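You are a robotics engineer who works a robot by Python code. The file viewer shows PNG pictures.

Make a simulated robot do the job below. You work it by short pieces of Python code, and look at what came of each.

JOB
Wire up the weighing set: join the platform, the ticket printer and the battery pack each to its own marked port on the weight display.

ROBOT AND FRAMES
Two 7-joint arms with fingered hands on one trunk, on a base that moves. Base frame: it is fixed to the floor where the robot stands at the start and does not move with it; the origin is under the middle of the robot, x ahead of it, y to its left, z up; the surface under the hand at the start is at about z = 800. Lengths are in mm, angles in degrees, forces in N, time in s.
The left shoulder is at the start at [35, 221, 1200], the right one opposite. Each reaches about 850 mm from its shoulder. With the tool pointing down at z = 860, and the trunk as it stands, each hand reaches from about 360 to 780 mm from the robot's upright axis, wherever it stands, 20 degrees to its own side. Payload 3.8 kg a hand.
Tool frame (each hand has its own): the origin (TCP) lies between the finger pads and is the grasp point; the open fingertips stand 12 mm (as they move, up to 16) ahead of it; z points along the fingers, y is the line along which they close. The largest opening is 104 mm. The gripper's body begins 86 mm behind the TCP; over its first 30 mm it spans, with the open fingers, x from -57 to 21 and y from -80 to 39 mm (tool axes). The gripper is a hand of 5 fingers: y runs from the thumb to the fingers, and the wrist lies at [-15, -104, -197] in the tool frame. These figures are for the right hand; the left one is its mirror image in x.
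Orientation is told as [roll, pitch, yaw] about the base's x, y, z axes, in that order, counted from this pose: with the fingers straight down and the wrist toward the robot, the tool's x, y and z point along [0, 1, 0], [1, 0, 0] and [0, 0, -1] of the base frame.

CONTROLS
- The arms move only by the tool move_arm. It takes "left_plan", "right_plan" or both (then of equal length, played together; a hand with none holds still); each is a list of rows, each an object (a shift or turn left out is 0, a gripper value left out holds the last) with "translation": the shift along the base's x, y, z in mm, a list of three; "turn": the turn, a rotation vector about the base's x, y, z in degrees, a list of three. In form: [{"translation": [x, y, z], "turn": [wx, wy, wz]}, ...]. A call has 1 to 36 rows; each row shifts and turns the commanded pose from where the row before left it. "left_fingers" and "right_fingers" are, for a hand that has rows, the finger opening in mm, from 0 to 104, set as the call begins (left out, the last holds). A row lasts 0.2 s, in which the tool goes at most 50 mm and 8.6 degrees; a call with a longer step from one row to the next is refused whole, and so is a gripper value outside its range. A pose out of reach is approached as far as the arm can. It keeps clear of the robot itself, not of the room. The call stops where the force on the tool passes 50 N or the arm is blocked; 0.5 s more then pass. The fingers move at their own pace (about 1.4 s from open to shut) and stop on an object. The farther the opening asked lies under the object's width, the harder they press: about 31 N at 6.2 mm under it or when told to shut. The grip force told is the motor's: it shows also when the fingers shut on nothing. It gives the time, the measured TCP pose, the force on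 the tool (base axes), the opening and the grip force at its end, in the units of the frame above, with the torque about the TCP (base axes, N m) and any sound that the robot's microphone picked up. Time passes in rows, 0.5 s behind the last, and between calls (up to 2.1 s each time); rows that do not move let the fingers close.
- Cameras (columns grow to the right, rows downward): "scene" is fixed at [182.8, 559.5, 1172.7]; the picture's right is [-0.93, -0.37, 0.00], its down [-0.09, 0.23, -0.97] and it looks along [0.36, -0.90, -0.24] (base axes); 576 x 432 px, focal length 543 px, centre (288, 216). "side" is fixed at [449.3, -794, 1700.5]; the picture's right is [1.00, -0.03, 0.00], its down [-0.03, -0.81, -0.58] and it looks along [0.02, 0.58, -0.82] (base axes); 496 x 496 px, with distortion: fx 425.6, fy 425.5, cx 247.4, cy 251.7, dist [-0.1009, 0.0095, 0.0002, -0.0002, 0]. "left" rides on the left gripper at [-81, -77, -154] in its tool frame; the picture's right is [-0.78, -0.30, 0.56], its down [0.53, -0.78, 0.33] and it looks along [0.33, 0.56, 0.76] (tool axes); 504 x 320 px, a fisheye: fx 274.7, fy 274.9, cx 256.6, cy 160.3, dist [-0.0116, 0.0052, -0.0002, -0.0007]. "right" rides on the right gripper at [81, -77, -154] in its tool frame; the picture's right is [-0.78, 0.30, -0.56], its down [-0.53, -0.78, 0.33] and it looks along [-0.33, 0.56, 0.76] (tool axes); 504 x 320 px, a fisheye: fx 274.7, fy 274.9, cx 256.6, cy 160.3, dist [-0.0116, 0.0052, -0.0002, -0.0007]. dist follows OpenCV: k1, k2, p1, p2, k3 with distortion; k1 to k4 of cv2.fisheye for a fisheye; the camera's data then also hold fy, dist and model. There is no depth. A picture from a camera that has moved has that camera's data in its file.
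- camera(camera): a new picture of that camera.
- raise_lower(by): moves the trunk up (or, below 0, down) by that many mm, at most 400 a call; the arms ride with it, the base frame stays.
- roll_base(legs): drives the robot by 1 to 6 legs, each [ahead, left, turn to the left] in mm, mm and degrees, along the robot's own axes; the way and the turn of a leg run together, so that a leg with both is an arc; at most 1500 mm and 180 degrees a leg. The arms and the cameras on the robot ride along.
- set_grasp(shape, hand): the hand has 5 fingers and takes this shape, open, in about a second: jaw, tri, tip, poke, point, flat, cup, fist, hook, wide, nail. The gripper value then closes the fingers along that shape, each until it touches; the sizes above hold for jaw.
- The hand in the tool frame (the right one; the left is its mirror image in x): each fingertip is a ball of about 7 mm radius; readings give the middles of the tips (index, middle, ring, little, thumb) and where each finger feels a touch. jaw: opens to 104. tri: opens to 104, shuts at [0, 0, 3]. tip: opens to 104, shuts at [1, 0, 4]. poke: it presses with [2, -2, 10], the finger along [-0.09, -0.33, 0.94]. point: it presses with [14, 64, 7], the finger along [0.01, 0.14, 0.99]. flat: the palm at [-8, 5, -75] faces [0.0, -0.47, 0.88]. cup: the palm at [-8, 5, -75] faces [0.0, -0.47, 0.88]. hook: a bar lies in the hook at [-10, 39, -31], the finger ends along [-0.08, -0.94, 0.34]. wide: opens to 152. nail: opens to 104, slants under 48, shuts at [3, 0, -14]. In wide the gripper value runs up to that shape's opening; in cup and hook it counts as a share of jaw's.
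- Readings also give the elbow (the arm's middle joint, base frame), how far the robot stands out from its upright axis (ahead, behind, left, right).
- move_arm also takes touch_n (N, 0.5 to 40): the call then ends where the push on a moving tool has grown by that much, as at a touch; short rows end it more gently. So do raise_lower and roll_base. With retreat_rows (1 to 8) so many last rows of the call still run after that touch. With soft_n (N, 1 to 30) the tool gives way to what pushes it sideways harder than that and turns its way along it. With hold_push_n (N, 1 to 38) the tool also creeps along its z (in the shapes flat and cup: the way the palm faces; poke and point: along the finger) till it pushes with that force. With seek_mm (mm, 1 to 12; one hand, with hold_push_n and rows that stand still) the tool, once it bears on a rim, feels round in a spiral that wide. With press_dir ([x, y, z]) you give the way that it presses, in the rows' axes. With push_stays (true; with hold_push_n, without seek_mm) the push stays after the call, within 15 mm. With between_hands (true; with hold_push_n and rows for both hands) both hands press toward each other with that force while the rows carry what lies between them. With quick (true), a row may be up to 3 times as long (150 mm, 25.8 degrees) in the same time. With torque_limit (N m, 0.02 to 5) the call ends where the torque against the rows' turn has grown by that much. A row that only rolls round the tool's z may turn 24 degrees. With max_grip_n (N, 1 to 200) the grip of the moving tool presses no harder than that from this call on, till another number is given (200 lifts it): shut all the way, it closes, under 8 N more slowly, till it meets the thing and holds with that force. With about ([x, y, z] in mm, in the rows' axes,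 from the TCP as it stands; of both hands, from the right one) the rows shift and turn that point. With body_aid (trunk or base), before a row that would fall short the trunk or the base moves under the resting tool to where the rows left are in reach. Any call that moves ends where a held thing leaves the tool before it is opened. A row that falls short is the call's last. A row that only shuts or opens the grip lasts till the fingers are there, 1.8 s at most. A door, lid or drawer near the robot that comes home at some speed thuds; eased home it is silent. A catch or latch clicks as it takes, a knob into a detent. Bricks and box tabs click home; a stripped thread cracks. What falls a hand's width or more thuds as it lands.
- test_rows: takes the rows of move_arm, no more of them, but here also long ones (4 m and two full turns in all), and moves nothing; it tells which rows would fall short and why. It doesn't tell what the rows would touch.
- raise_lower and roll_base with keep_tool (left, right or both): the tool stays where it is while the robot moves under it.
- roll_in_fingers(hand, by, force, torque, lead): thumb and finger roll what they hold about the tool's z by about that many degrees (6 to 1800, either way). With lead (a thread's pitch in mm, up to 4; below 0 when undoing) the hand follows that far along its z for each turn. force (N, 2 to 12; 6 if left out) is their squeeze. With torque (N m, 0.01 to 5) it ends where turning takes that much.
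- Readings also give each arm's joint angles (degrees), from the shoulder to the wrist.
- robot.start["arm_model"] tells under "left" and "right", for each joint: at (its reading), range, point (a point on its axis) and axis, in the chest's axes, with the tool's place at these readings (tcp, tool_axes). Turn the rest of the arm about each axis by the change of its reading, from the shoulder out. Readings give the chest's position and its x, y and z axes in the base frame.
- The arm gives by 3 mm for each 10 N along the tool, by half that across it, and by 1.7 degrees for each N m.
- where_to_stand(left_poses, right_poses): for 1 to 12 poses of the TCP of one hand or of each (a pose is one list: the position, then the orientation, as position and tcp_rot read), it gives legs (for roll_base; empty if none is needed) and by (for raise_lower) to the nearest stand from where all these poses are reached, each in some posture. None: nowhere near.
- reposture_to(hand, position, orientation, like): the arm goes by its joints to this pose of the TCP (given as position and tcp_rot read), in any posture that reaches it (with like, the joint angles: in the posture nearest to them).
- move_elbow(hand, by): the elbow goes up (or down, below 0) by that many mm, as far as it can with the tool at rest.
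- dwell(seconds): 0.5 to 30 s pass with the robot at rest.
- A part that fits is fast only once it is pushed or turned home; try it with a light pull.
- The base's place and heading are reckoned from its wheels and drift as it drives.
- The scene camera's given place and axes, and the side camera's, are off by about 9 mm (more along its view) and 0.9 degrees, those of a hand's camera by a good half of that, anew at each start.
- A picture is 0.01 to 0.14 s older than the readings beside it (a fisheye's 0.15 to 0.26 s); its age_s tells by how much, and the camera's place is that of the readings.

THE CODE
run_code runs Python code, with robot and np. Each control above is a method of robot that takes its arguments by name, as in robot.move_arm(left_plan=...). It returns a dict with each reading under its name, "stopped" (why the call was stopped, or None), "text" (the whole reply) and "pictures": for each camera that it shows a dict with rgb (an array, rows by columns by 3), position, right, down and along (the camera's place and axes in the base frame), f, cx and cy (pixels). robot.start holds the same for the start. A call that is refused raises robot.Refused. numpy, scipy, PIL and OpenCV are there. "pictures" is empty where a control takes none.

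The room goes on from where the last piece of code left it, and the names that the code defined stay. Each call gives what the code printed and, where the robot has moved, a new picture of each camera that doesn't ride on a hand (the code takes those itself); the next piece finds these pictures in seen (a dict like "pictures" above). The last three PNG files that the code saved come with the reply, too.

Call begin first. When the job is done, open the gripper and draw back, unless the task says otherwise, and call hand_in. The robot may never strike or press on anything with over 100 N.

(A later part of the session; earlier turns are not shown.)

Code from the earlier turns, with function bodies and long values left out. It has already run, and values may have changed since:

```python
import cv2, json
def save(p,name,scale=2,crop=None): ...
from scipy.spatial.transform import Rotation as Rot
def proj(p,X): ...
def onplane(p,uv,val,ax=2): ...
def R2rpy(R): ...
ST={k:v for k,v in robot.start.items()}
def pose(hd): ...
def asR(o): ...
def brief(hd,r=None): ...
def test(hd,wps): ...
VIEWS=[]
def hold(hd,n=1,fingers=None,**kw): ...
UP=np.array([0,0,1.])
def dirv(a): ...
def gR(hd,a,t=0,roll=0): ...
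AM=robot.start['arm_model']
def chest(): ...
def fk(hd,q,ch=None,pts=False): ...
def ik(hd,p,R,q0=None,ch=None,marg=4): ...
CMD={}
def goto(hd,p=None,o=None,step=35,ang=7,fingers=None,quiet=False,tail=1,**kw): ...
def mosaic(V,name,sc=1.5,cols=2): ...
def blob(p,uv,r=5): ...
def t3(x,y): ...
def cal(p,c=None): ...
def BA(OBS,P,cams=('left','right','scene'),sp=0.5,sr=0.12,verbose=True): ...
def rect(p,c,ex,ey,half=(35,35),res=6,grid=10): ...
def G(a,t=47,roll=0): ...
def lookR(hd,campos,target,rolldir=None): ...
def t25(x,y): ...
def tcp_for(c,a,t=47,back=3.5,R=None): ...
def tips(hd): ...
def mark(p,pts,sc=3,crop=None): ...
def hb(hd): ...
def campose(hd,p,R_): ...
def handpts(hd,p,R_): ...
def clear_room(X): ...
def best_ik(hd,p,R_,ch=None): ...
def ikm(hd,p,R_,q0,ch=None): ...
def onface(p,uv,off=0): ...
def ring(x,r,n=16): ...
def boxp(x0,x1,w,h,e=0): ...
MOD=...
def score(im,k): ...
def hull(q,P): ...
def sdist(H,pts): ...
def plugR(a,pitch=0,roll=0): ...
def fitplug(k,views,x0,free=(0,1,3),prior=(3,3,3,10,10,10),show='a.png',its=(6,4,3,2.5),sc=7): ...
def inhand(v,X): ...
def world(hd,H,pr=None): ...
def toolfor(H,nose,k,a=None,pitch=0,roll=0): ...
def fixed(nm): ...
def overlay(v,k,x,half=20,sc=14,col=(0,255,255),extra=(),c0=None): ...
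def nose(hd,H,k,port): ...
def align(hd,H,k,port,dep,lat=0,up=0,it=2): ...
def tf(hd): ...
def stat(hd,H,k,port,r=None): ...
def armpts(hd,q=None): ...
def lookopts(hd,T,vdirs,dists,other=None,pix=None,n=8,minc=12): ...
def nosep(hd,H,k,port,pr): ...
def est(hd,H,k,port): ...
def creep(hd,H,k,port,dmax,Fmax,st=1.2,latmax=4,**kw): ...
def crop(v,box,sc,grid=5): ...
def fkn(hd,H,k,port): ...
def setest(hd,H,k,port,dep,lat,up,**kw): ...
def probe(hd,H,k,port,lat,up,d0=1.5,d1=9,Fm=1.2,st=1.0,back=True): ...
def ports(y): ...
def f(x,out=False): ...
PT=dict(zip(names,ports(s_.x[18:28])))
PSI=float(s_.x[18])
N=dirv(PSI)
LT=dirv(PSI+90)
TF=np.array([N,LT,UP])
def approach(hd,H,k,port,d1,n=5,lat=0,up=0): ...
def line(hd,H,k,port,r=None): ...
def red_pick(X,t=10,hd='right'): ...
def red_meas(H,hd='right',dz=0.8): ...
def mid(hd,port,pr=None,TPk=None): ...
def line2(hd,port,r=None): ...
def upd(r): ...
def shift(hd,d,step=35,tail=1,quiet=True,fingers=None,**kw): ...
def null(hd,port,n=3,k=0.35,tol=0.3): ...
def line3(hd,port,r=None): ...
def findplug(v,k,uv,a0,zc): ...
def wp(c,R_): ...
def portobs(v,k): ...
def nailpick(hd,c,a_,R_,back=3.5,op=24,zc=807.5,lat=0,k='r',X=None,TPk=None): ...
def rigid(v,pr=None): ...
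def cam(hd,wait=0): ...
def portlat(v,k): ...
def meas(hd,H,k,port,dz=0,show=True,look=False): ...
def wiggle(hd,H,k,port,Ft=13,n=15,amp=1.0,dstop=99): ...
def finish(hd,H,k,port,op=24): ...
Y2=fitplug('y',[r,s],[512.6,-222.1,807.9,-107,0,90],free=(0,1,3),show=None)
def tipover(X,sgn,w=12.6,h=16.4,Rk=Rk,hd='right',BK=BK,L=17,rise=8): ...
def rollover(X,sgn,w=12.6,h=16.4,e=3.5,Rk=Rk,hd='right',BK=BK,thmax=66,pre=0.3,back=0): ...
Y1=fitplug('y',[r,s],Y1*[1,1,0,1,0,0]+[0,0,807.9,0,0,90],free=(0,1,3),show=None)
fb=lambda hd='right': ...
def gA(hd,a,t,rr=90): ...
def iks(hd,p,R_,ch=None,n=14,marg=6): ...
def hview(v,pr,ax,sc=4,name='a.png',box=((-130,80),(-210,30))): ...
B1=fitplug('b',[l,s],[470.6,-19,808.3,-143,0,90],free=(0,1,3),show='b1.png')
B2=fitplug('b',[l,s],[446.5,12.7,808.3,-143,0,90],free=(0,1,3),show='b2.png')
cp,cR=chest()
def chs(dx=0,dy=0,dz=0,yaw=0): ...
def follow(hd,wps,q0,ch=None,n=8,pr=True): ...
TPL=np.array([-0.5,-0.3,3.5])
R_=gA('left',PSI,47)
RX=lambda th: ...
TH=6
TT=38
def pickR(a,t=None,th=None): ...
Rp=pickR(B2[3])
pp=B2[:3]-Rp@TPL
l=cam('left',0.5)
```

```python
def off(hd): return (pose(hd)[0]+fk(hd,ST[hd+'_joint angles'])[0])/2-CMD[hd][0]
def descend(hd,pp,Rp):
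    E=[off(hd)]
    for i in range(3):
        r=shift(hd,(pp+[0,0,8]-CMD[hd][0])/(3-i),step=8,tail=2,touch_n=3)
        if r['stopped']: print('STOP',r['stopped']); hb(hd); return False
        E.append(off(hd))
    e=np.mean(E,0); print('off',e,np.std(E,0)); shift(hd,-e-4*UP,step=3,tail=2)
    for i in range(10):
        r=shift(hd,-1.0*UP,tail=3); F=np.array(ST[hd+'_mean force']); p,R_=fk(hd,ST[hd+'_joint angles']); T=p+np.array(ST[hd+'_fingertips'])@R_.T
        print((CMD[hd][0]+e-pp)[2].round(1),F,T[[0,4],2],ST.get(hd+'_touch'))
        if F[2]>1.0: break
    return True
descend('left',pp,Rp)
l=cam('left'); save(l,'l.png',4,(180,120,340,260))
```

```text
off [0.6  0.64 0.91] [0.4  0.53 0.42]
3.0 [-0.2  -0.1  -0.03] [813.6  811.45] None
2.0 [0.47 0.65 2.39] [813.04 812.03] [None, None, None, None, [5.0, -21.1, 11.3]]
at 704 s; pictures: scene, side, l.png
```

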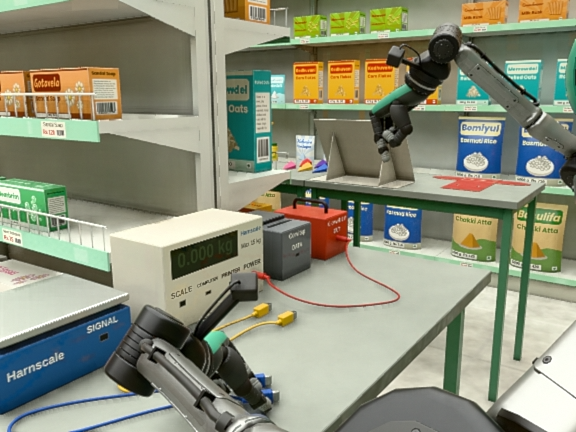

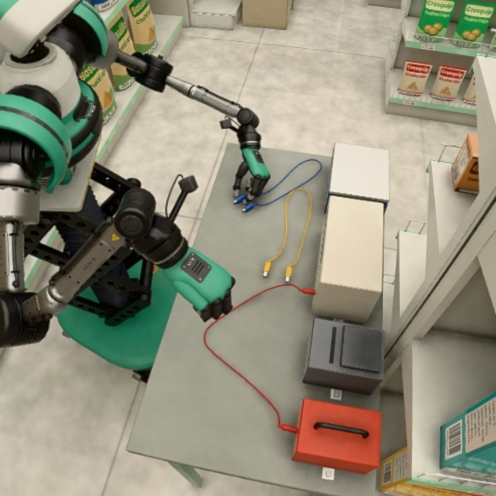

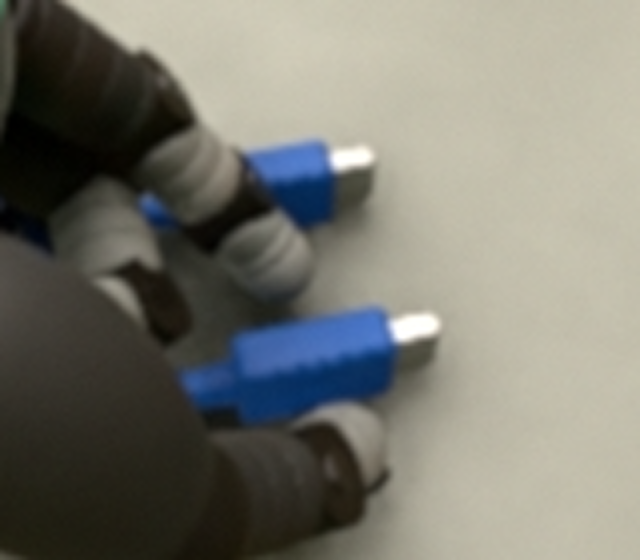

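```python
shift('left',0.6*UP,tail=1)
r=hold('left',6,0,max_grip_n=10); brief('left'); hb('left')
l0=cam('left')
r=shift('left',25*UP,step=5,tail=2); brief('left'); hb('left')
l=cam('left',0.5); s=fixed('scene')
X0=fitplug('b',[l0],B2,free=(0,1,3),show=None); H0=inhand(l0,X0); print(H0[0])
Xw=world('left',H0,(l['tcp'],l['R'])); mosaic([overlay(l0,'b',X0,35,8),overlay(l,'b',Xw,35,8)],'a.png',1)
```

```text
left t 706.7 stop None p [449.8, 13.9, 812.5] rot [-38.3, -4.9, -48.5] F [0.0, 0.6, 0.8] T [0.0, 0.0, 0.01] w 7.3 g 4.9 q [38.9, 32.7, -50.5, 82.6, 96.0, -55.6, -19.8] el [195.8, 358.4, 996.0]
   tips [-0.8, 7.7, 4.2] [0.3, -13.6, 3.1] touch [[-1.2, 2.4, 4.8], None, None, None, [-0.4, -8.8, 4.3]]
left t 708.2 stop None p [448.8, 15.7, 838.0] rot [-38.3, -4.8, -48.5] F [-0.2, -1.1, 0.0] T [0.01, 0.0, 0.01] w 7.9 g 4.6 q [40.0, 34.4, -50.0, 86.4, 95.4, -56.5, -16.0] el [197.9, 368.4, 1002.5]
   tips [-0.8, 7.7, 4.2] [0.3, -13.6, 3.1] touch [[-0.8, 2.7, 3.6], None, None, None, [-0.1, -7.0, 3.5]]
fit [ 445.12   13.01  808.3  -141.94    0.     90.  ] bias -0.49 n [41]
[ 0.65 -2.39  6.48]
at 709 s; pictures: scene, side, a.png
```

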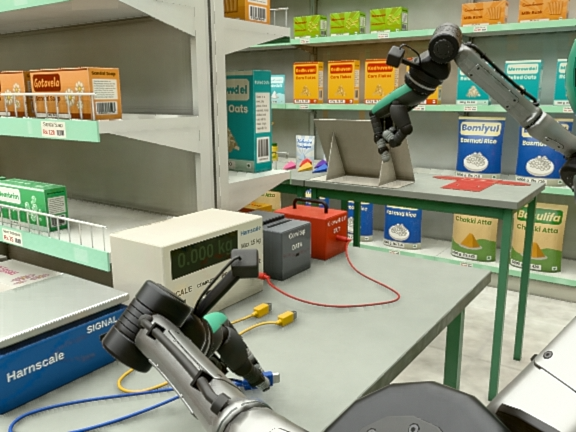

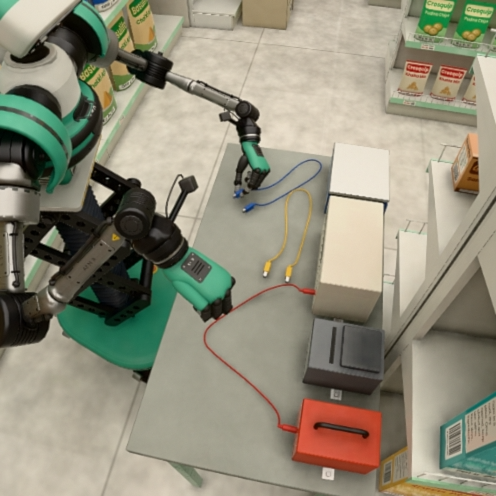

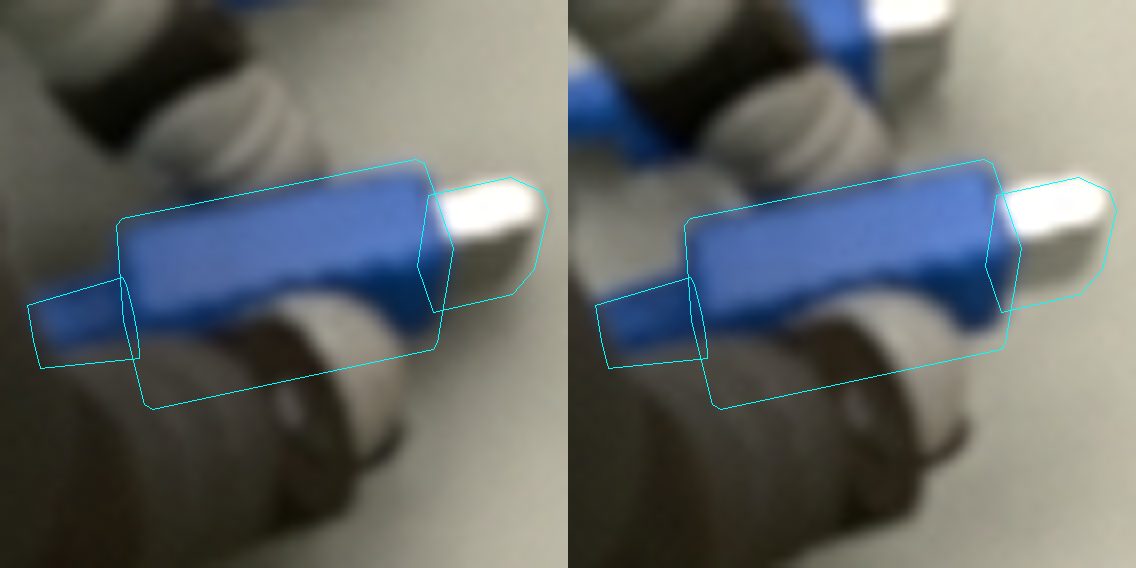

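```python
H=H0
pA,RA=toolfor(H,[480,-70,960],'b'); print(pA,R2rpy(RA),RA.T)
p1=np.array([440,0,930.]); 
q=follow('left',[(p1,Rp),(pA,RA)],ST['left_joint angles'],n=14)
o=-330*LT; pD,_=toolfor(H,PT['data'],'b'); q2=follow('left',[(pD-o+[0,0,80]-40*N,RA),(pD-o,RA)],q)
rr=test('left',[(p1,Rp),(pA,RA)])
```

```text
[454.76 -58.56 958.3 ] [ -2.36  84.06 113.31] [[-0.9  -0.43 -0.  ]
 [-0.04  0.1  -0.99]
 [ 0.43 -0.9  -0.1 ]]
   err 0.0 [ 46.  38. -49.  98.  93. -60.  -1.] [ 210.  383. 1029.]
   err 0.0 [ 26.  24. -38. 119.  46. -71. 167.] [155. 325. 954.]
   err 0.0 [ 44.   6. -41.  78.  50. -62. 152.] [238. 234. 989.]
   err 0.0 [ 49.  -2. -40.  51.  56. -50. 135.] [ 252.  192. 1006.]
every row is in reach
left fingertips at the last pose, as now bent (base frame): [[457.0, -63.0, 950.0], [423.0, -14.0, 967.0], [405.0, -15.0, 970.0], [392.0, -15.0, 972.0], [457.0, -64.0, 971.0]]
at 709 s; pictures: scene, side
```

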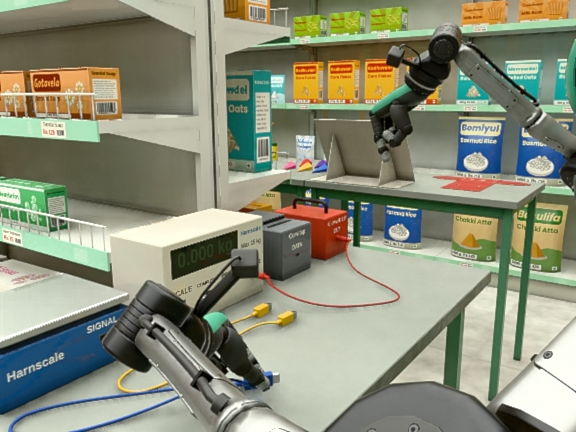

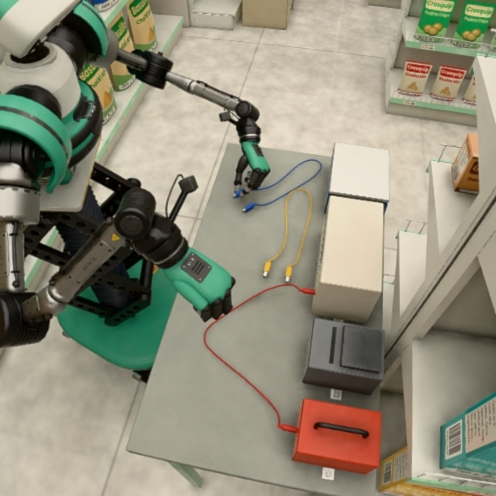

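```python
pA,RA=toolfor(H,[525,-60,950],'b')
goto('left',p1,Rp,step=15,quiet=True,max_grip_n=14); goto('left',pA,RA,step=12,ang=5); hb('left')
l=cam('left',0.5); save(l,'l.png',2); d=fixed('side'); save(d,'d.png',4,(170,120,400,350))
```

```text
left t 717.0 stop None p [502.0, -47.7, 946.9] rot [-0.6, 83.8, 115.1] F [-0.1, 0.5, 0.2] T [0.0, 0.0, -0.02] w 7.2 g 6.0 q [39.1, 31.4, -47.3, 109.4, 56.5, -61.2, 167.9] el [198.6, 354.8, 992.3]
   tips [-0.8, 7.7, 4.2] [0.6, -12.3, 1.2] touch [[-1.7, 2.6, 3.8], None, None, None, [-0.5, -7.1, 3.3]]
at 717 s; pictures: scene, side, l.png, d.png
```

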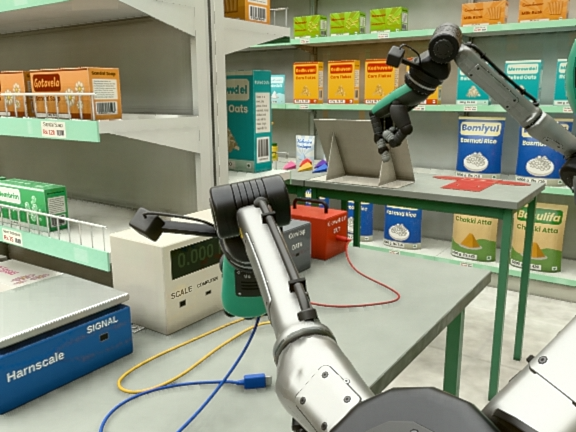

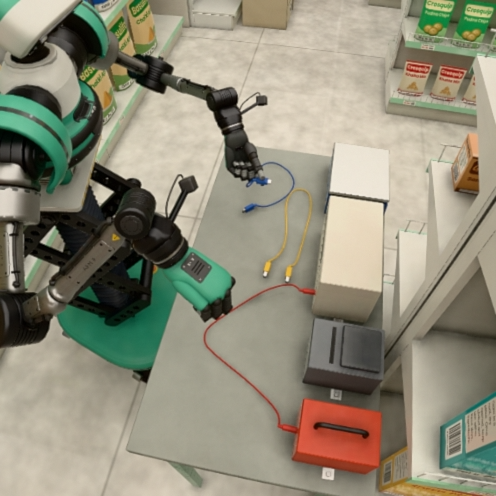

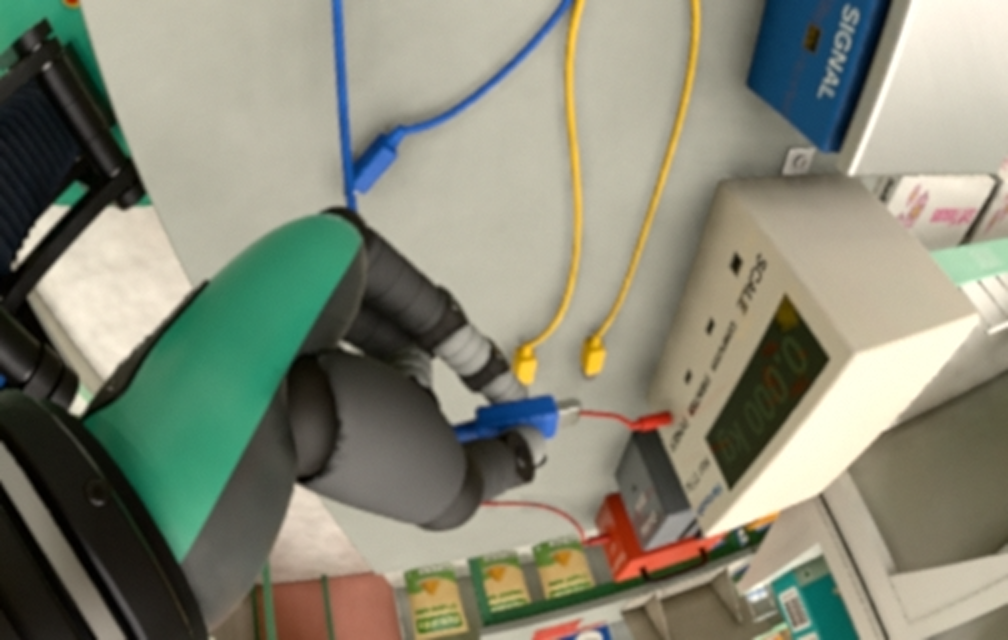

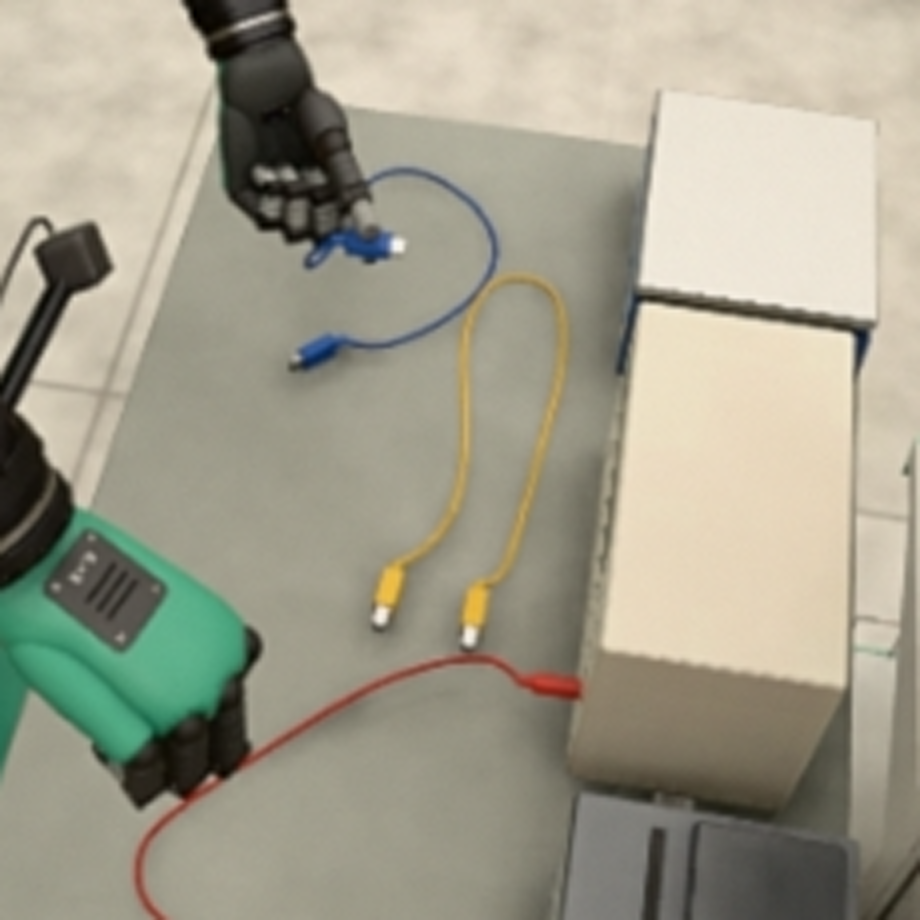

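```python
d=fixed('side'); s=fixed('scene'); D=cal(d); S_=cal(s)
print('leg foot side',onplane(D,(199,484),0),'scene',onplane(S_,(446,431),0)); 
print('leg top scene',onplane(S_,(455,312),760))
for z in(200,300):
    print(z,[np.round(onplane(D,u,z)[:2]) for u in[(65,325),(90,350),(125,366),(148,366),(185,275),(180,258)]])
for z in(0,100): print('shelf',z,[np.round(onplane(D,u,z)[:2]) for u in[(182,25),(115,130),(0,395),(40,290)]])
im=cv2.resize(d['rgb'],None,fx=2,fy=2,interpolation=cv2.INTER_CUBIC)
for z,c in((0,(255,0,0)),(250,(255,255,0))):
    for x in range(-500,401,100):
        for y in range(-700,301,100):
            u=proj(D,np.array([x,y,z])); 
            if 0<u[0]<496 and 0<u[1]<496: cv2.circle(im,(int(u[0]*2),int(u[1]*2)),5 if (x==0 or y==0) else 2,c,-1)
save(im,'d.png',1.3); print(ST['stands out'])
```

```text
leg foot side [ 280.32 -611.35    0.  ] scene [  321.24 -1242.09     0.  ]
leg top scene [ 262.42 -476.02  760.  ]
200 [array([-243.,  -59.]), array([-125., -165.]), array([  17., -230.]), array([ 103., -232.]), array([220., 160.]), array([194., 247.])]
300 [array([-197., -108.]), array([ -87., -207.]), array([  46., -268.]), array([ 126., -269.]), array([236.,  96.]), array([211., 177.])]
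shelf 0 [array([  22., 2740.]), array([-313., 1379.]), array([-551., -276.]), array([-496.,  223.])]
shelf 100 [array([  47., 2532.]), array([-268., 1251.]), array([-493., -307.]), array([-440.,  163.])]
[514.0, 331.0, 430.0, 549.0]
at 717 s; pictures: d.png
```

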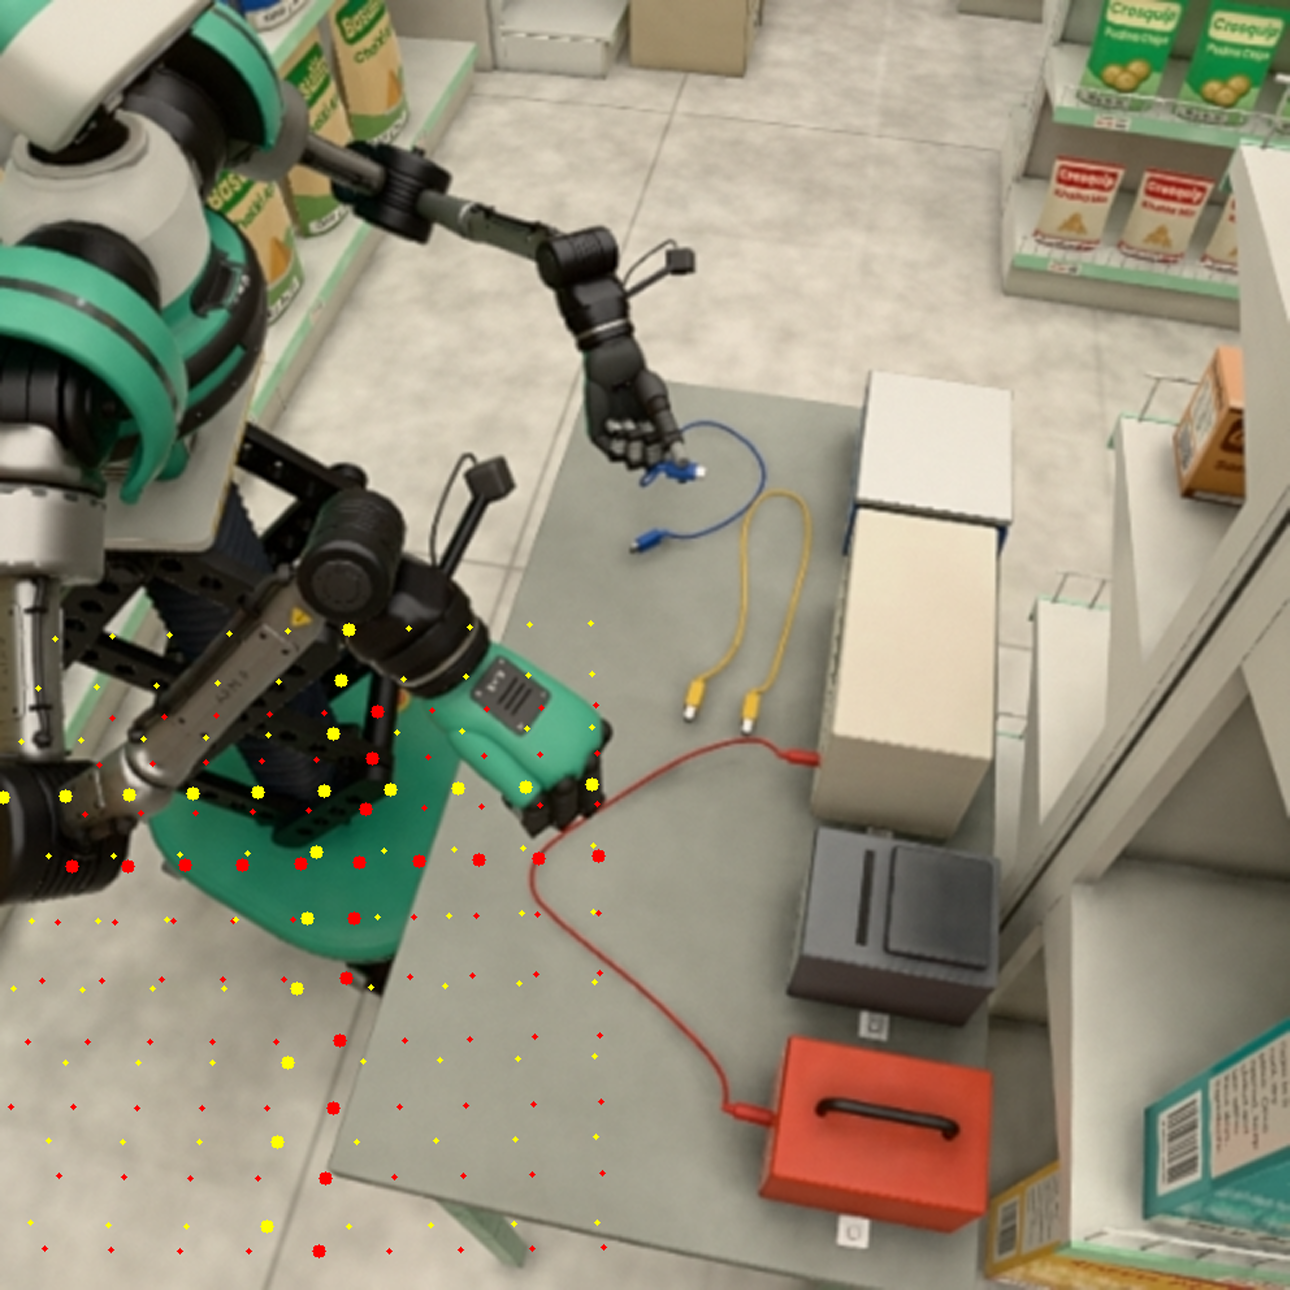

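```python
r=upd(robot.roll_base(legs=[[-35,-160,0]])); CMD['left']=None; CMD['right']=None; print(r['text'][:1500])
d=fixed('side'); save(d,'d.png',4,(170,120,400,400))
```

```text
t: 719.6
left_position: [466.6, -210.8, 947.3]
left_tcp_rot: [-1.8, 83.7, 113.7]
left_contact_force: [-0.5, -0.5, 0.0]
left_ft_torque: [0.0, 0.04, -0.01]
left_grip_width: 7.2
left_grasp_force: 6.7
left_shape: tip
left_fingertips: [[-0.8, 7.7, 4.2], [8.4, -1.8, -59.4], [24.6, -5.0, -64.2], [37.8, -5.3, -70.4], [0.6, -12.3, 1.2]]
left_touch: [[-1.1, 3.0, 3.1], -, -, -, [-1.3, -6.9, 2.8]]
left_joint angles: [39.2, 31.4, -47.3, 109.3, 56.6, -61.2, 167.7]
left_elbow: [165.5, 192.9, 994.6]
right_position: [364.0, -613.7, 1058.2]
right_tcp_rot: [0.1, 0.3, -30.4]
right_contact_force: [0.5, -1.4, -0.9]
right_ft_torque: [0.02, 0.02, -0.02]
right_grip_width: 0.0
right_grasp_force: 0.0
right_shape: poke
right_fingertips: [[1.1, 0.4, 3.3], [-8.5, -3.3, -47.2], [-24.6, -7.5, -54.9], [-37.6, -8.8, -61.4], [6.1, -2.9, -41.1]]
right_joint angles: [0.9, 57.9, 32.2, 126.5, 47.2, -102.1, 38.3]
right_elbow: [13.9, -637.4, 1054.5]
trunk travel left (down, up): [-275.0, 182.0]
robot x, y, heading: [-35.9, -162.1, -0.1]
stands out: [514.0, 347.0, 429.0, 551.0]
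chest position: [-39.8, -161.5, 1202.8]
chest axes: [[0.9961, -0.0035, -0.0879], [0.0036, 1.0, 0.0013], [0.0879, -0.0016, 0.9961]]
at 720 s; pictures: scene, side, d.png
```

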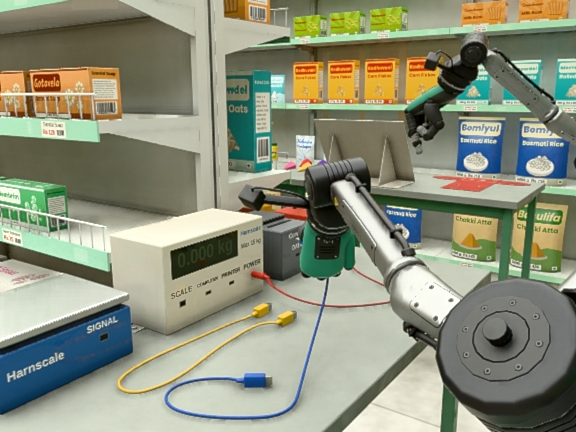

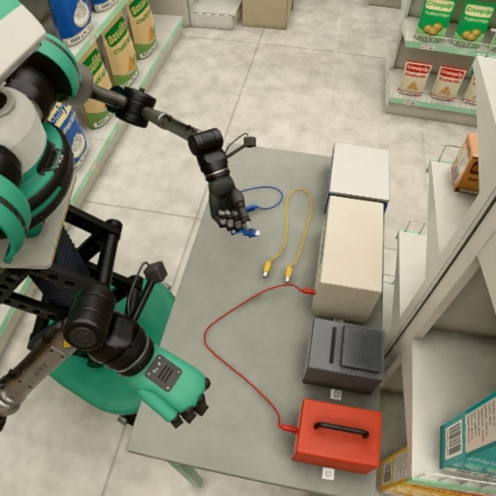

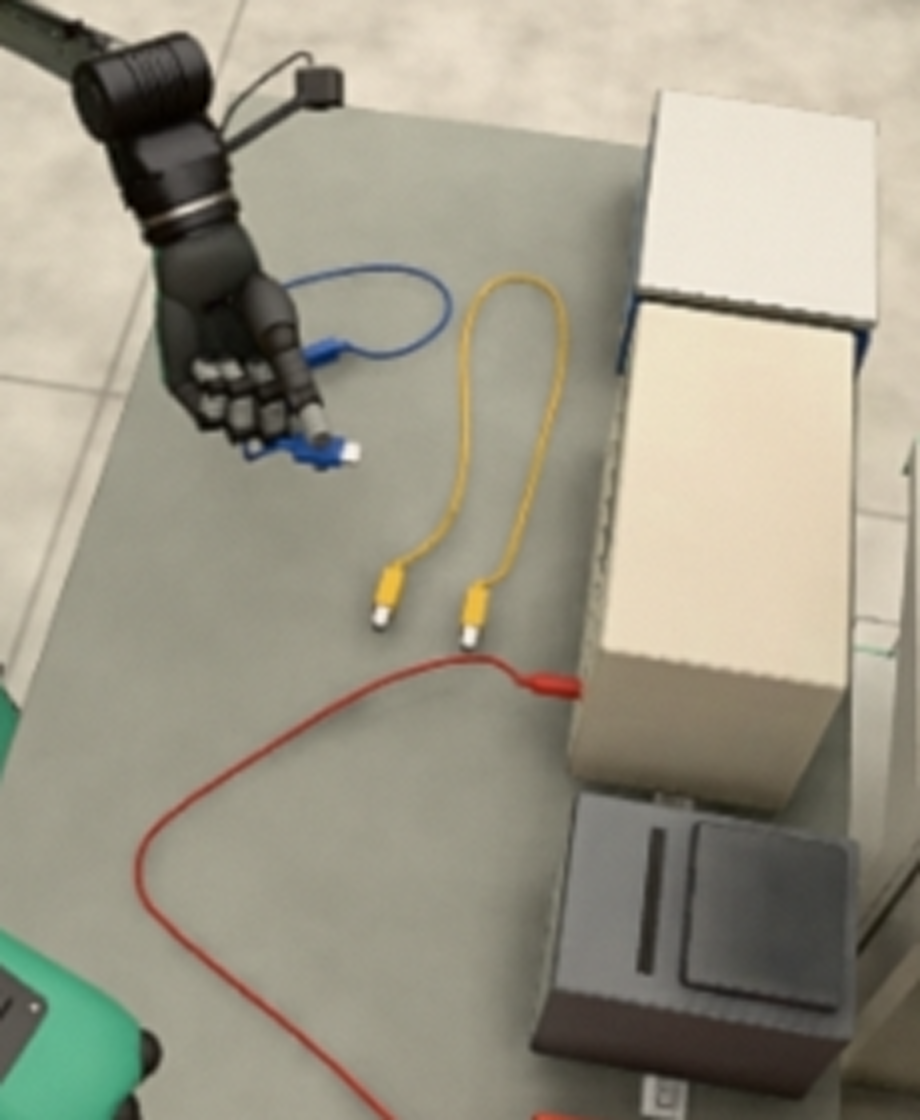

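```python
r=upd(robot.roll_base(legs=[[-15,-160,0]])); CMD['left']=None; CMD['right']=None; print(ST['robot x, y, heading'],r['stopped']); brief('left'); hb('left')
l=cam('left',0.5); save(l,'l.png',2); s=fixed('scene'); save(s,'s.png',3,(100,200,500,432))
```

```text
[-50.8, -327.5, -0.2] None
left t 721.6 stop None p [450.2, -376.1, 948.0] rot [-1.7, 83.7, 113.8] F [-0.3, -0.3, -0.5] T [-0.01, 0.0, 0.03] w 7.0 g 6.6 q [39.2, 31.4, -47.3, 109.3, 56.6, -61.2, 167.7] el [151.4, 27.8, 995.6]
   tips [-1.6, 8.3, 4.3] [-1.0, -12.9, 3.2] touch [[-2.5, 3.5, 4.1], None, None, None, [-1.0, -7.2, 2.9]]
at 722 s; pictures: scene, side, l.png, s.png
```

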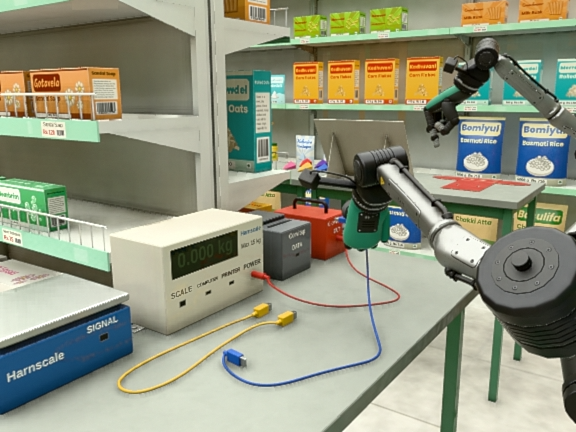

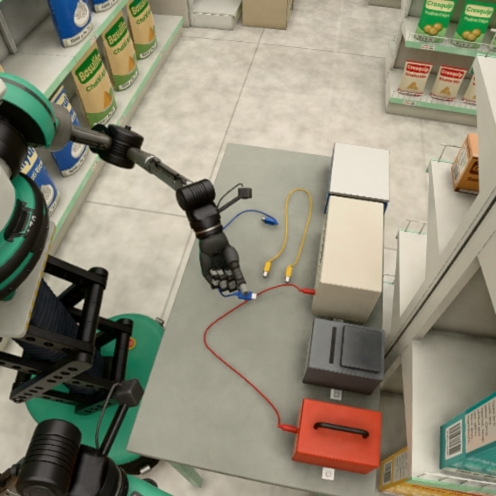

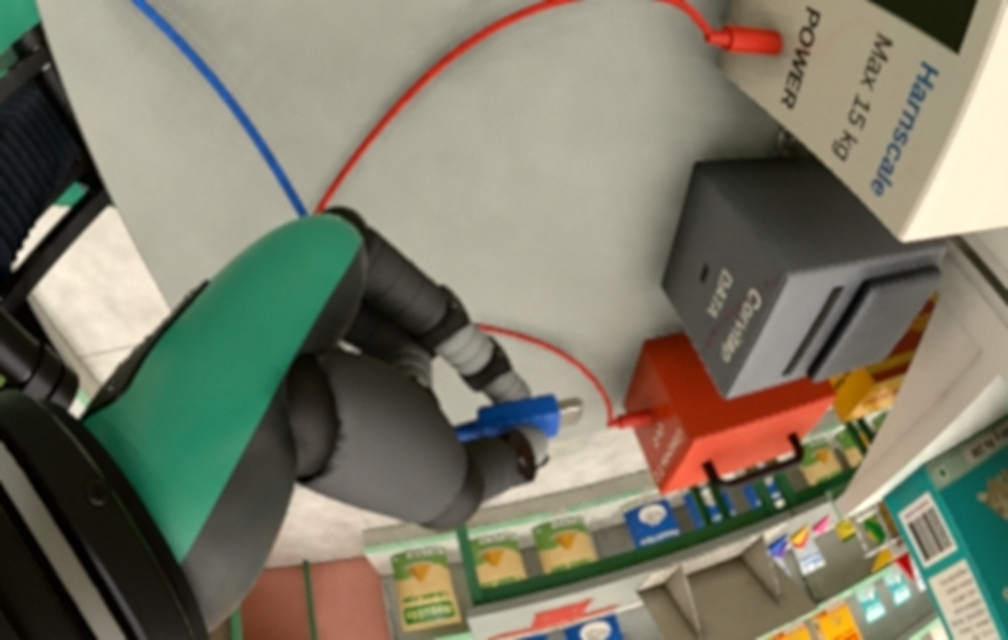

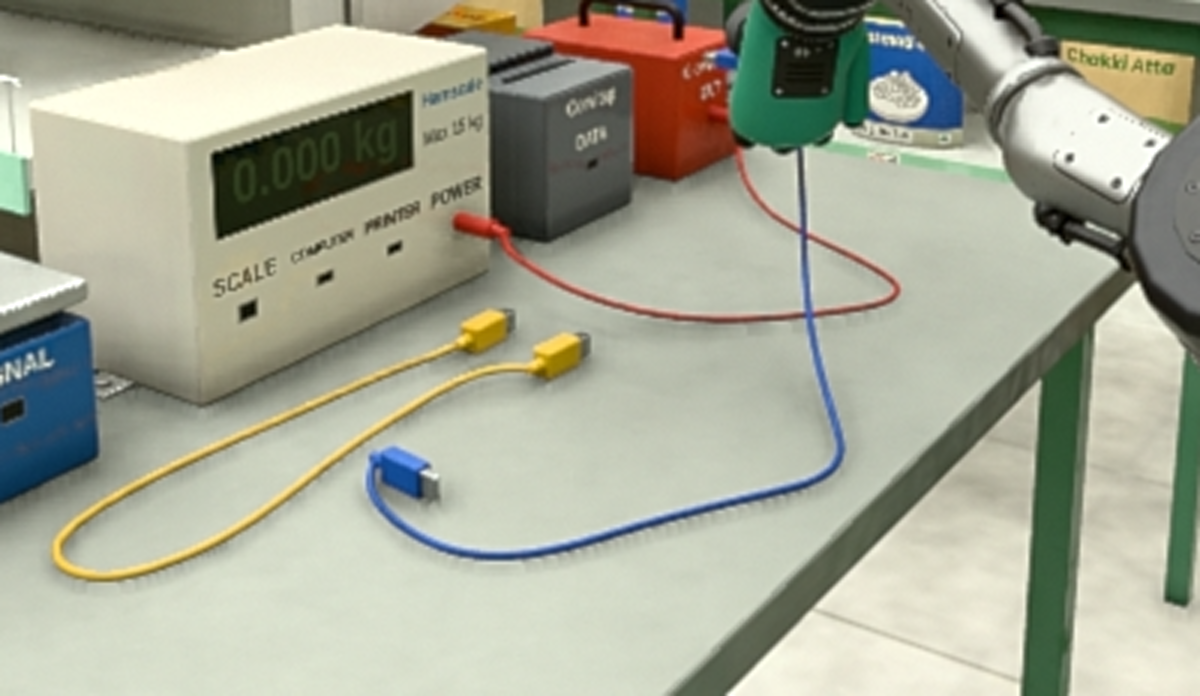

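```python
d=fixed('side'); D=cal(d); S_=cal(s)
c=onplane(S_,(235,358),808); print(c, onplane(D,(270,220),808))
mosaic([overlay(s,None,c,30,9),overlay(d,None,c,30,9)],'a.png',1)
mosaic([overlay(l,None,PT[k],25,10,extra=[PT[k]]) for k in('power','data','out')],'b.png',1,3)
```

```text
[525.11 -67.1  808.  ] [534.98 -57.26 808.  ]
at 722 s; pictures: a.png, b.png
```

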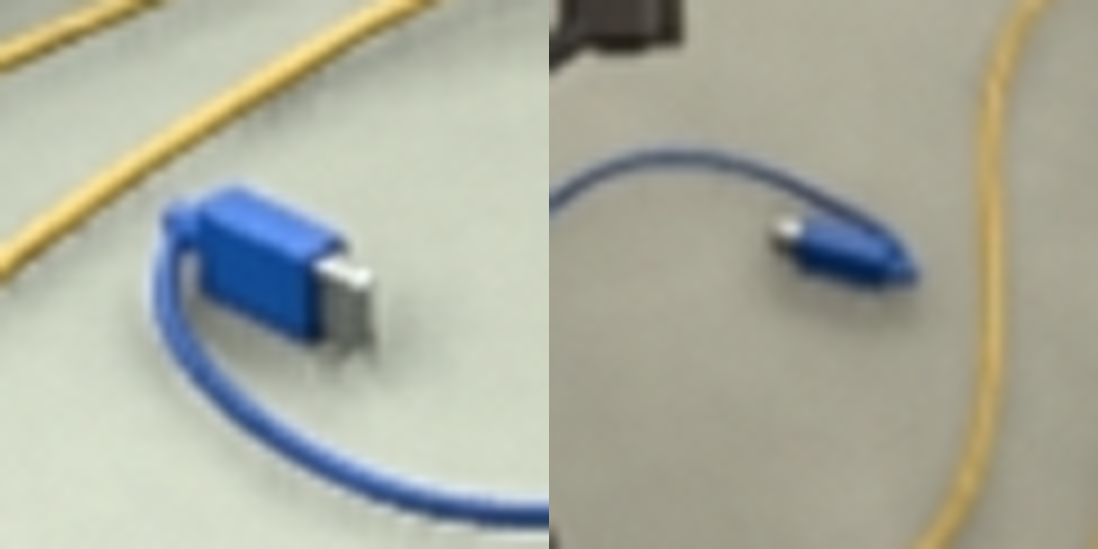

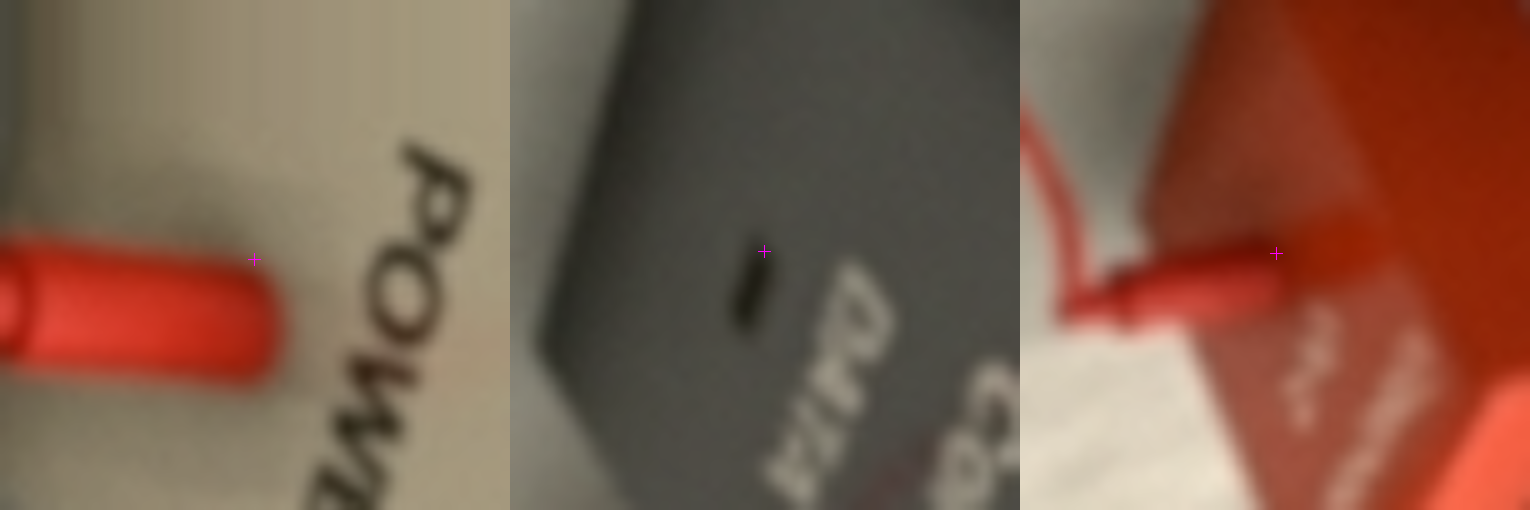

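```python
PT0={k:np.array(v,float) for k,v in PT.items()}; PSI0=PSI; DR=np.zeros(3)
def setdrift(dx,dy,dth):
    global PSI,N,LT,TF,DR
    DR=np.array([dx,dy,dth]); Rz=Rot.from_euler('z',dth,degrees=True).as_matrix()
    for k in PT0: PT[k]=drf(PT0[k])
    PSI=PSI0+dth; N=dirv(PSI); LT=dirv(PSI+90); TF=np.array([N,LT,UP])
def drf(X):
    c=PT0['printer']; return Rot.from_euler('z',DR[2],degrees=True).as_matrix()@(np.array(X)-c)+c+[DR[0],DR[1],0]
def fixed(nm):
    p=robot.camera(camera=nm)['pictures'][nm]; p['hand']=nm; p['id']=len(VIEWS); VIEWS.append(p)
    Rz=Rot.from_euler('z',DR[2],degrees=True).as_matrix(); p['position']=drf(p['position'])
    for k in('right','down','along'): p[k]=Rz@np.array(p[k])
    return p
u=blob(l,proj(cal(l),PT['data'])+[-1,4],7); e=onplane(cal(l),u,844.5)-PT['data']; print(e,TF@e)
setdrift(e[0],e[1],0)
pA,RA=toolfor(H,PT['data']-35*N+25*UP,'b')
rr=test('left',[(pA+[-30,20,50],RA),(pA,RA)])
if 'every row' in rr['text']:
    goto('left',pA+[-30,20,50],RA,step=15,quiet=True); goto('left',pA,RA,step=10,tail=2)
    l=cam('left',0.5); save(l,'l.png',2); print(portlat(l,'data'))
    oth=handpts('left',*pose('left')); T=PT['data']-20*N
    O=lookopts('right',T,[-0.15*N-0.75*LT+0.65*UP,-0.4*N-0.7*LT+0.6*UP,-0.3*N-0.85*LT+0.45*UP],[170,210,260],other=oth)
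```

```text
[-1.27 -6.22 -0.04] [ 0.12 -6.35 -0.04]
every row is in reach
left fingertips at the last pose, as now bent (base frame): [[527.0, -450.0, 860.0], [491.0, -400.0, 876.0], [474.0, -401.0, 880.0], [461.0, -402.0, 881.0], [527.0, -452.0, 881.0]]
left t 725.8 stop None p [524.1, -448.7, 868.9] rot [-1.5, 84.3, 114.0] F [-0.6, 0.4, -1.1] T [0.01, 0.03, 0.0] w 7.0 g 6.1 q [45.4, 12.4, -53.2, 76.5, 56.2, -50.1, 155.1] el [189.7, -62.2, 989.2]
[-0.16  0.21  0.  ]
(170, 132, 15, (60, 80), array([-0.54, -0.59,  0.6 ]), array([ 643., -466.,  977.]), array([-69., -10.,  97.]), array([  48.,   37.,  -42.,   77.,  112.,  -29., -130.]))
(170, 146, 20, (60, 80), array([-0.54, -0.59,  0.6 ]), array([ 620., -436.,  985.]), array([-76.,  -1., 106.]), array([ 64.,  46., -70.,  81., -34.,  22.,  19.]))
(170, 150, 19, (60, 80), array([-0.31, -0.7 ,  0.65]), array([ 637., -428.,  975.]), array([-67.,  -6., 117.]), array([  57.,   28.,  -40.,   59.,  117.,  -56., -147.]))
(170, 156, 17, (60, 80), array([-0.47, -0.76,  0.45]), array([ 593., -443.,  994.]), array([-86.,  -3., 119.]), array([ 50.,  43., -51.,  75., -29.,  44.,   1.]))
(210, 97, 25, (60, 80), array([-0.31, -0.7 ,  0.65]), array([ 400., -473.,  876.]), array([ -33.,   74., -121.]), array([  22.,   23.,   -5.,   93.,   67., -107.,  111.]))
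(210, 111, 24, (60, 80), array([-0.31, -0.7 ,  0.65]), array([ 409., -449.,  906.]), array([ -65.,   68., -161.]), array([  24.,   22.,   -5.,   94.,   73., -107.,  129.]))
(210, 117, 18, (60, 80), array([-0.54, -0.59,  0.6 ]), array([ 638., -521.,  984.]), array([-60., -19.,  85.]), array([  46.,   43.,  -39.,   81.,  106.,  -26., -109.]))
(210, 125, 18, (60, 80), array([-0.31, -0.7 ,  0.65]), array([ 427., -430.,  935.]), array([-79.,  59., 177.]), array([ 28.,  29., -14.,  93.,  88., -97., 147.]))
at 726 s; pictures: scene, side, l.png
```

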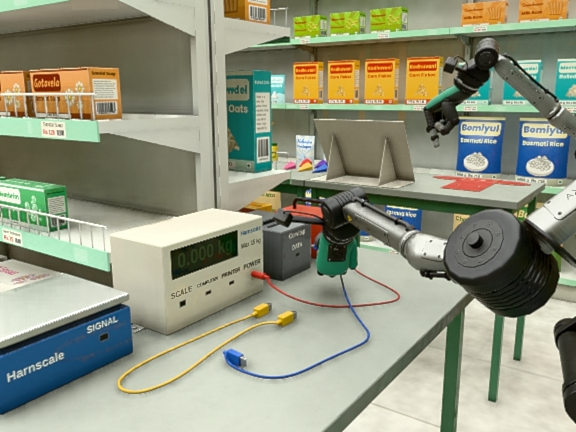

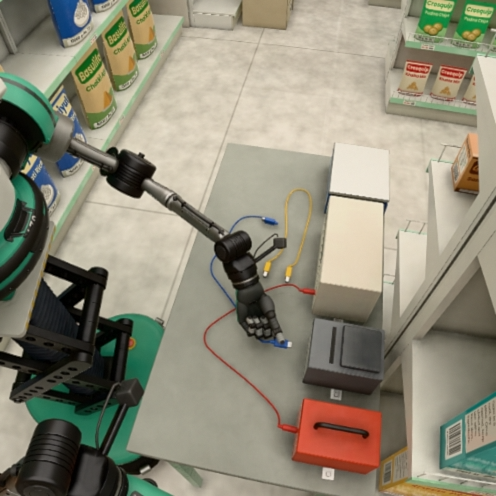

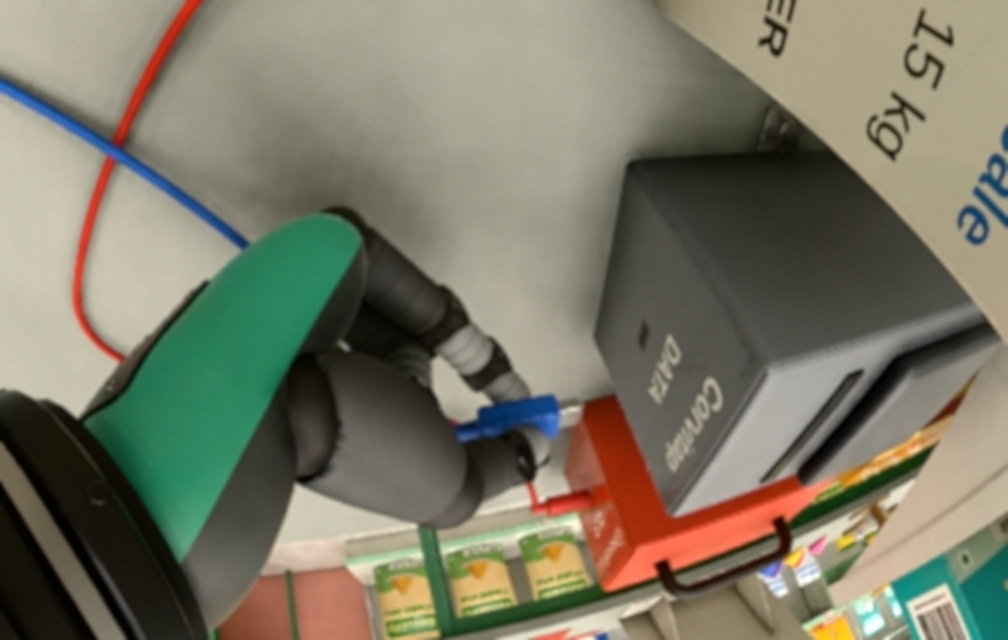

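```python
vd=[]
for az in(185,205,225,245):
    for el in(35,50,65): vd.append(np.cos(np.radians(el))*dirv(PSI+az)+np.sin(np.radians(el))*UP)
O=lookopts('right',T,vd,[200,250],other=oth,pix=[(130,80),(90,150),(210,50),(60,80),(300,40),(400,40)],n=0,minc=25)
O.sort(key=lambda o:o[1]+0.3*o[0])
for o in O[:14]: print(o)
```

```text
(200, 14, 29, (90, 150), array([-0.42,  0.06,  0.91]), array([ 494., -563.,  861.]), array([  3.,  -1., -44.]), array([ 33.,  30., -34., 101.,   4., -95.,  74.]))
(200, 15, 28, (60, 80), array([-0.41, -0.09,  0.91]), array([ 460., -588.,  860.]), array([ -5.,  10., -41.]), array([  37.,   36.,  -34.,  100.,   20., -101.,   67.]))
(200, 17, 36, (60, 80), array([-0.64,  0.08,  0.77]), array([ 477., -598.,  876.]), array([-11., -13., -30.]), array([ 24.,  28., -28., 108., -14., -92.,  52.]))
(200, 18, 44, (60, 80), array([-0.42,  0.06,  0.91]), array([ 454., -580.,  876.]), array([-11.,   5., -44.]), array([  48.,   40.,  -50.,  101.,   23., -107.,   77.]))
(250, 4, 40, (130, 80), array([-0.64,  0.08,  0.77]), array([ 443., -548.,  872.]), array([  3.,  -2., -31.]), array([ 27.,  40., -35., 117.,  10., -92.,  71.]))
(250, 5, 27, (90, 150), array([-0.42,  0.06,  0.91]), array([ 498., -571.,  919.]), array([ -2.,  -5., -30.]), array([ 36.,  33., -31., 107.,   7., -96.,  57.]))
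(250, 6, 40, (60, 80), array([-0.63, -0.14,  0.77]), array([ 441., -604.,  872.]), array([  4.,  -2., -34.]), array([ 19.,  44., -24., 117.,  12., -88.,  68.]))
(250, 10, 30, (90, 150), array([-0.41, -0.09,  0.91]), array([ 488., -577.,  897.]), array([  7.,   2., -36.]), array([ 33.,  39., -29., 107.,  19., -91.,  68.]))
(250, 12, 41, (60, 80), array([-0.63, -0.14,  0.77]), array([ 470., -620.,  893.]), array([ -3.,  -8., -22.]), array([ 21.,  42., -22., 115.,   9., -83.,  51.]))
(250, 12, 29, (60, 80), array([-0.41, -0.09,  0.91]), array([ 471., -611.,  917.]), array([-10.,   6., -28.]), array([  40.,   40.,  -32.,  104.,   21., -102.,   51.]))
(200, 28, 31, (60, 80), array([-0.42,  0.06,  0.91]), array([ 429., -553.,  863.]), array([ -6.,   9., -57.]), array([  56.,   43.,  -63.,  103.,   37., -107.,  101.]))
(250, 13, 44, (130, 80), array([-0.42,  0.06,  0.91]), array([ 465., -558.,  905.]), array([ -6.,  11., -26.]), array([  42.,   36.,  -36.,  103.,   25., -102.,   55.]))
(250, 14, 50, (130, 80), array([-0.64,  0.08,  0.77]), array([ 463., -564.,  891.]), array([ -6.,  -5., -19.]), array([ 27.,  36., -30., 114.,   7., -91.,  50.]))
(250, 14, 51, (90, 150), array([-0.42,  0.06,  0.91]), array([ 473., -560.,  907.]), array([  3.,  -1., -44.]), array([  37.,   36.,  -36.,  110.,   10., -102.,   77.]))
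at 726 s; pictures: none, as the robot has not moved
```

```python
pr_=np.array([478,-575,895.]); Rr=asR([0,0,-44])
goto('right',pr_+[-20,-40,90],Rr,step=20,quiet=True); goto('right',pr_,Rr,step=12,tail=2,touch_n=4)
r=cam('right',0.5); l=cam('left'); save(r,'r.png',2)
print(MOD['b'].keys(),[ (k,np.min(MOD['b'][k],0),np.max(MOD['b'][k],0)) for k in('body','boot','shell')])
X0=world('left',H,(l['tcp'],l['R'])); print(X0)
X=fitplug('b',[l,r],X0,free=(0,1,2,3,4,5),prior=(3,3,3,6,4,4),show='a.png',sc=9); print(portlat(l,'data'),portlat(r,'data'))
```

```text
right t 734.0 stop None p [476.8, -575.7, 894.2] rot [0.5, 0.1, -44.1] F [0.4, -0.4, 0.5] T [0.0, -0.01, -0.01] w 0.0 g 0.0 q [38.6, 37.1, -37.8, 105.8, 12.9, -101.3, 75.9] el [138.1, -707.4, 1009.2]
dict_keys(['body', 'boot', 'shell', 'nose']) [('body', array([-13.5 ,  -8.75,  -5.  ]), array([13.5 ,  8.75,  5.  ])), ('boot', array([-22. ,  -3.6,  -3.6]), array([-13.5,   3.6,   3.6])), ('shell', array([13.5, -6. , -2.5]), array([23.5,  6. ,  2.5]))]
[ 526.25 -454.33  870.17  -12.76   -0.01   -0.19]
fit [ 527.2  -453.7   870.56  -11.56   -0.51    6.65] bias -0.58 n [42, 49]
[-0.29  0.68  0.  ] [-1.15  1.55  0.  ]
at 735 s; pictures: scene, side, r.png, a.png
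```

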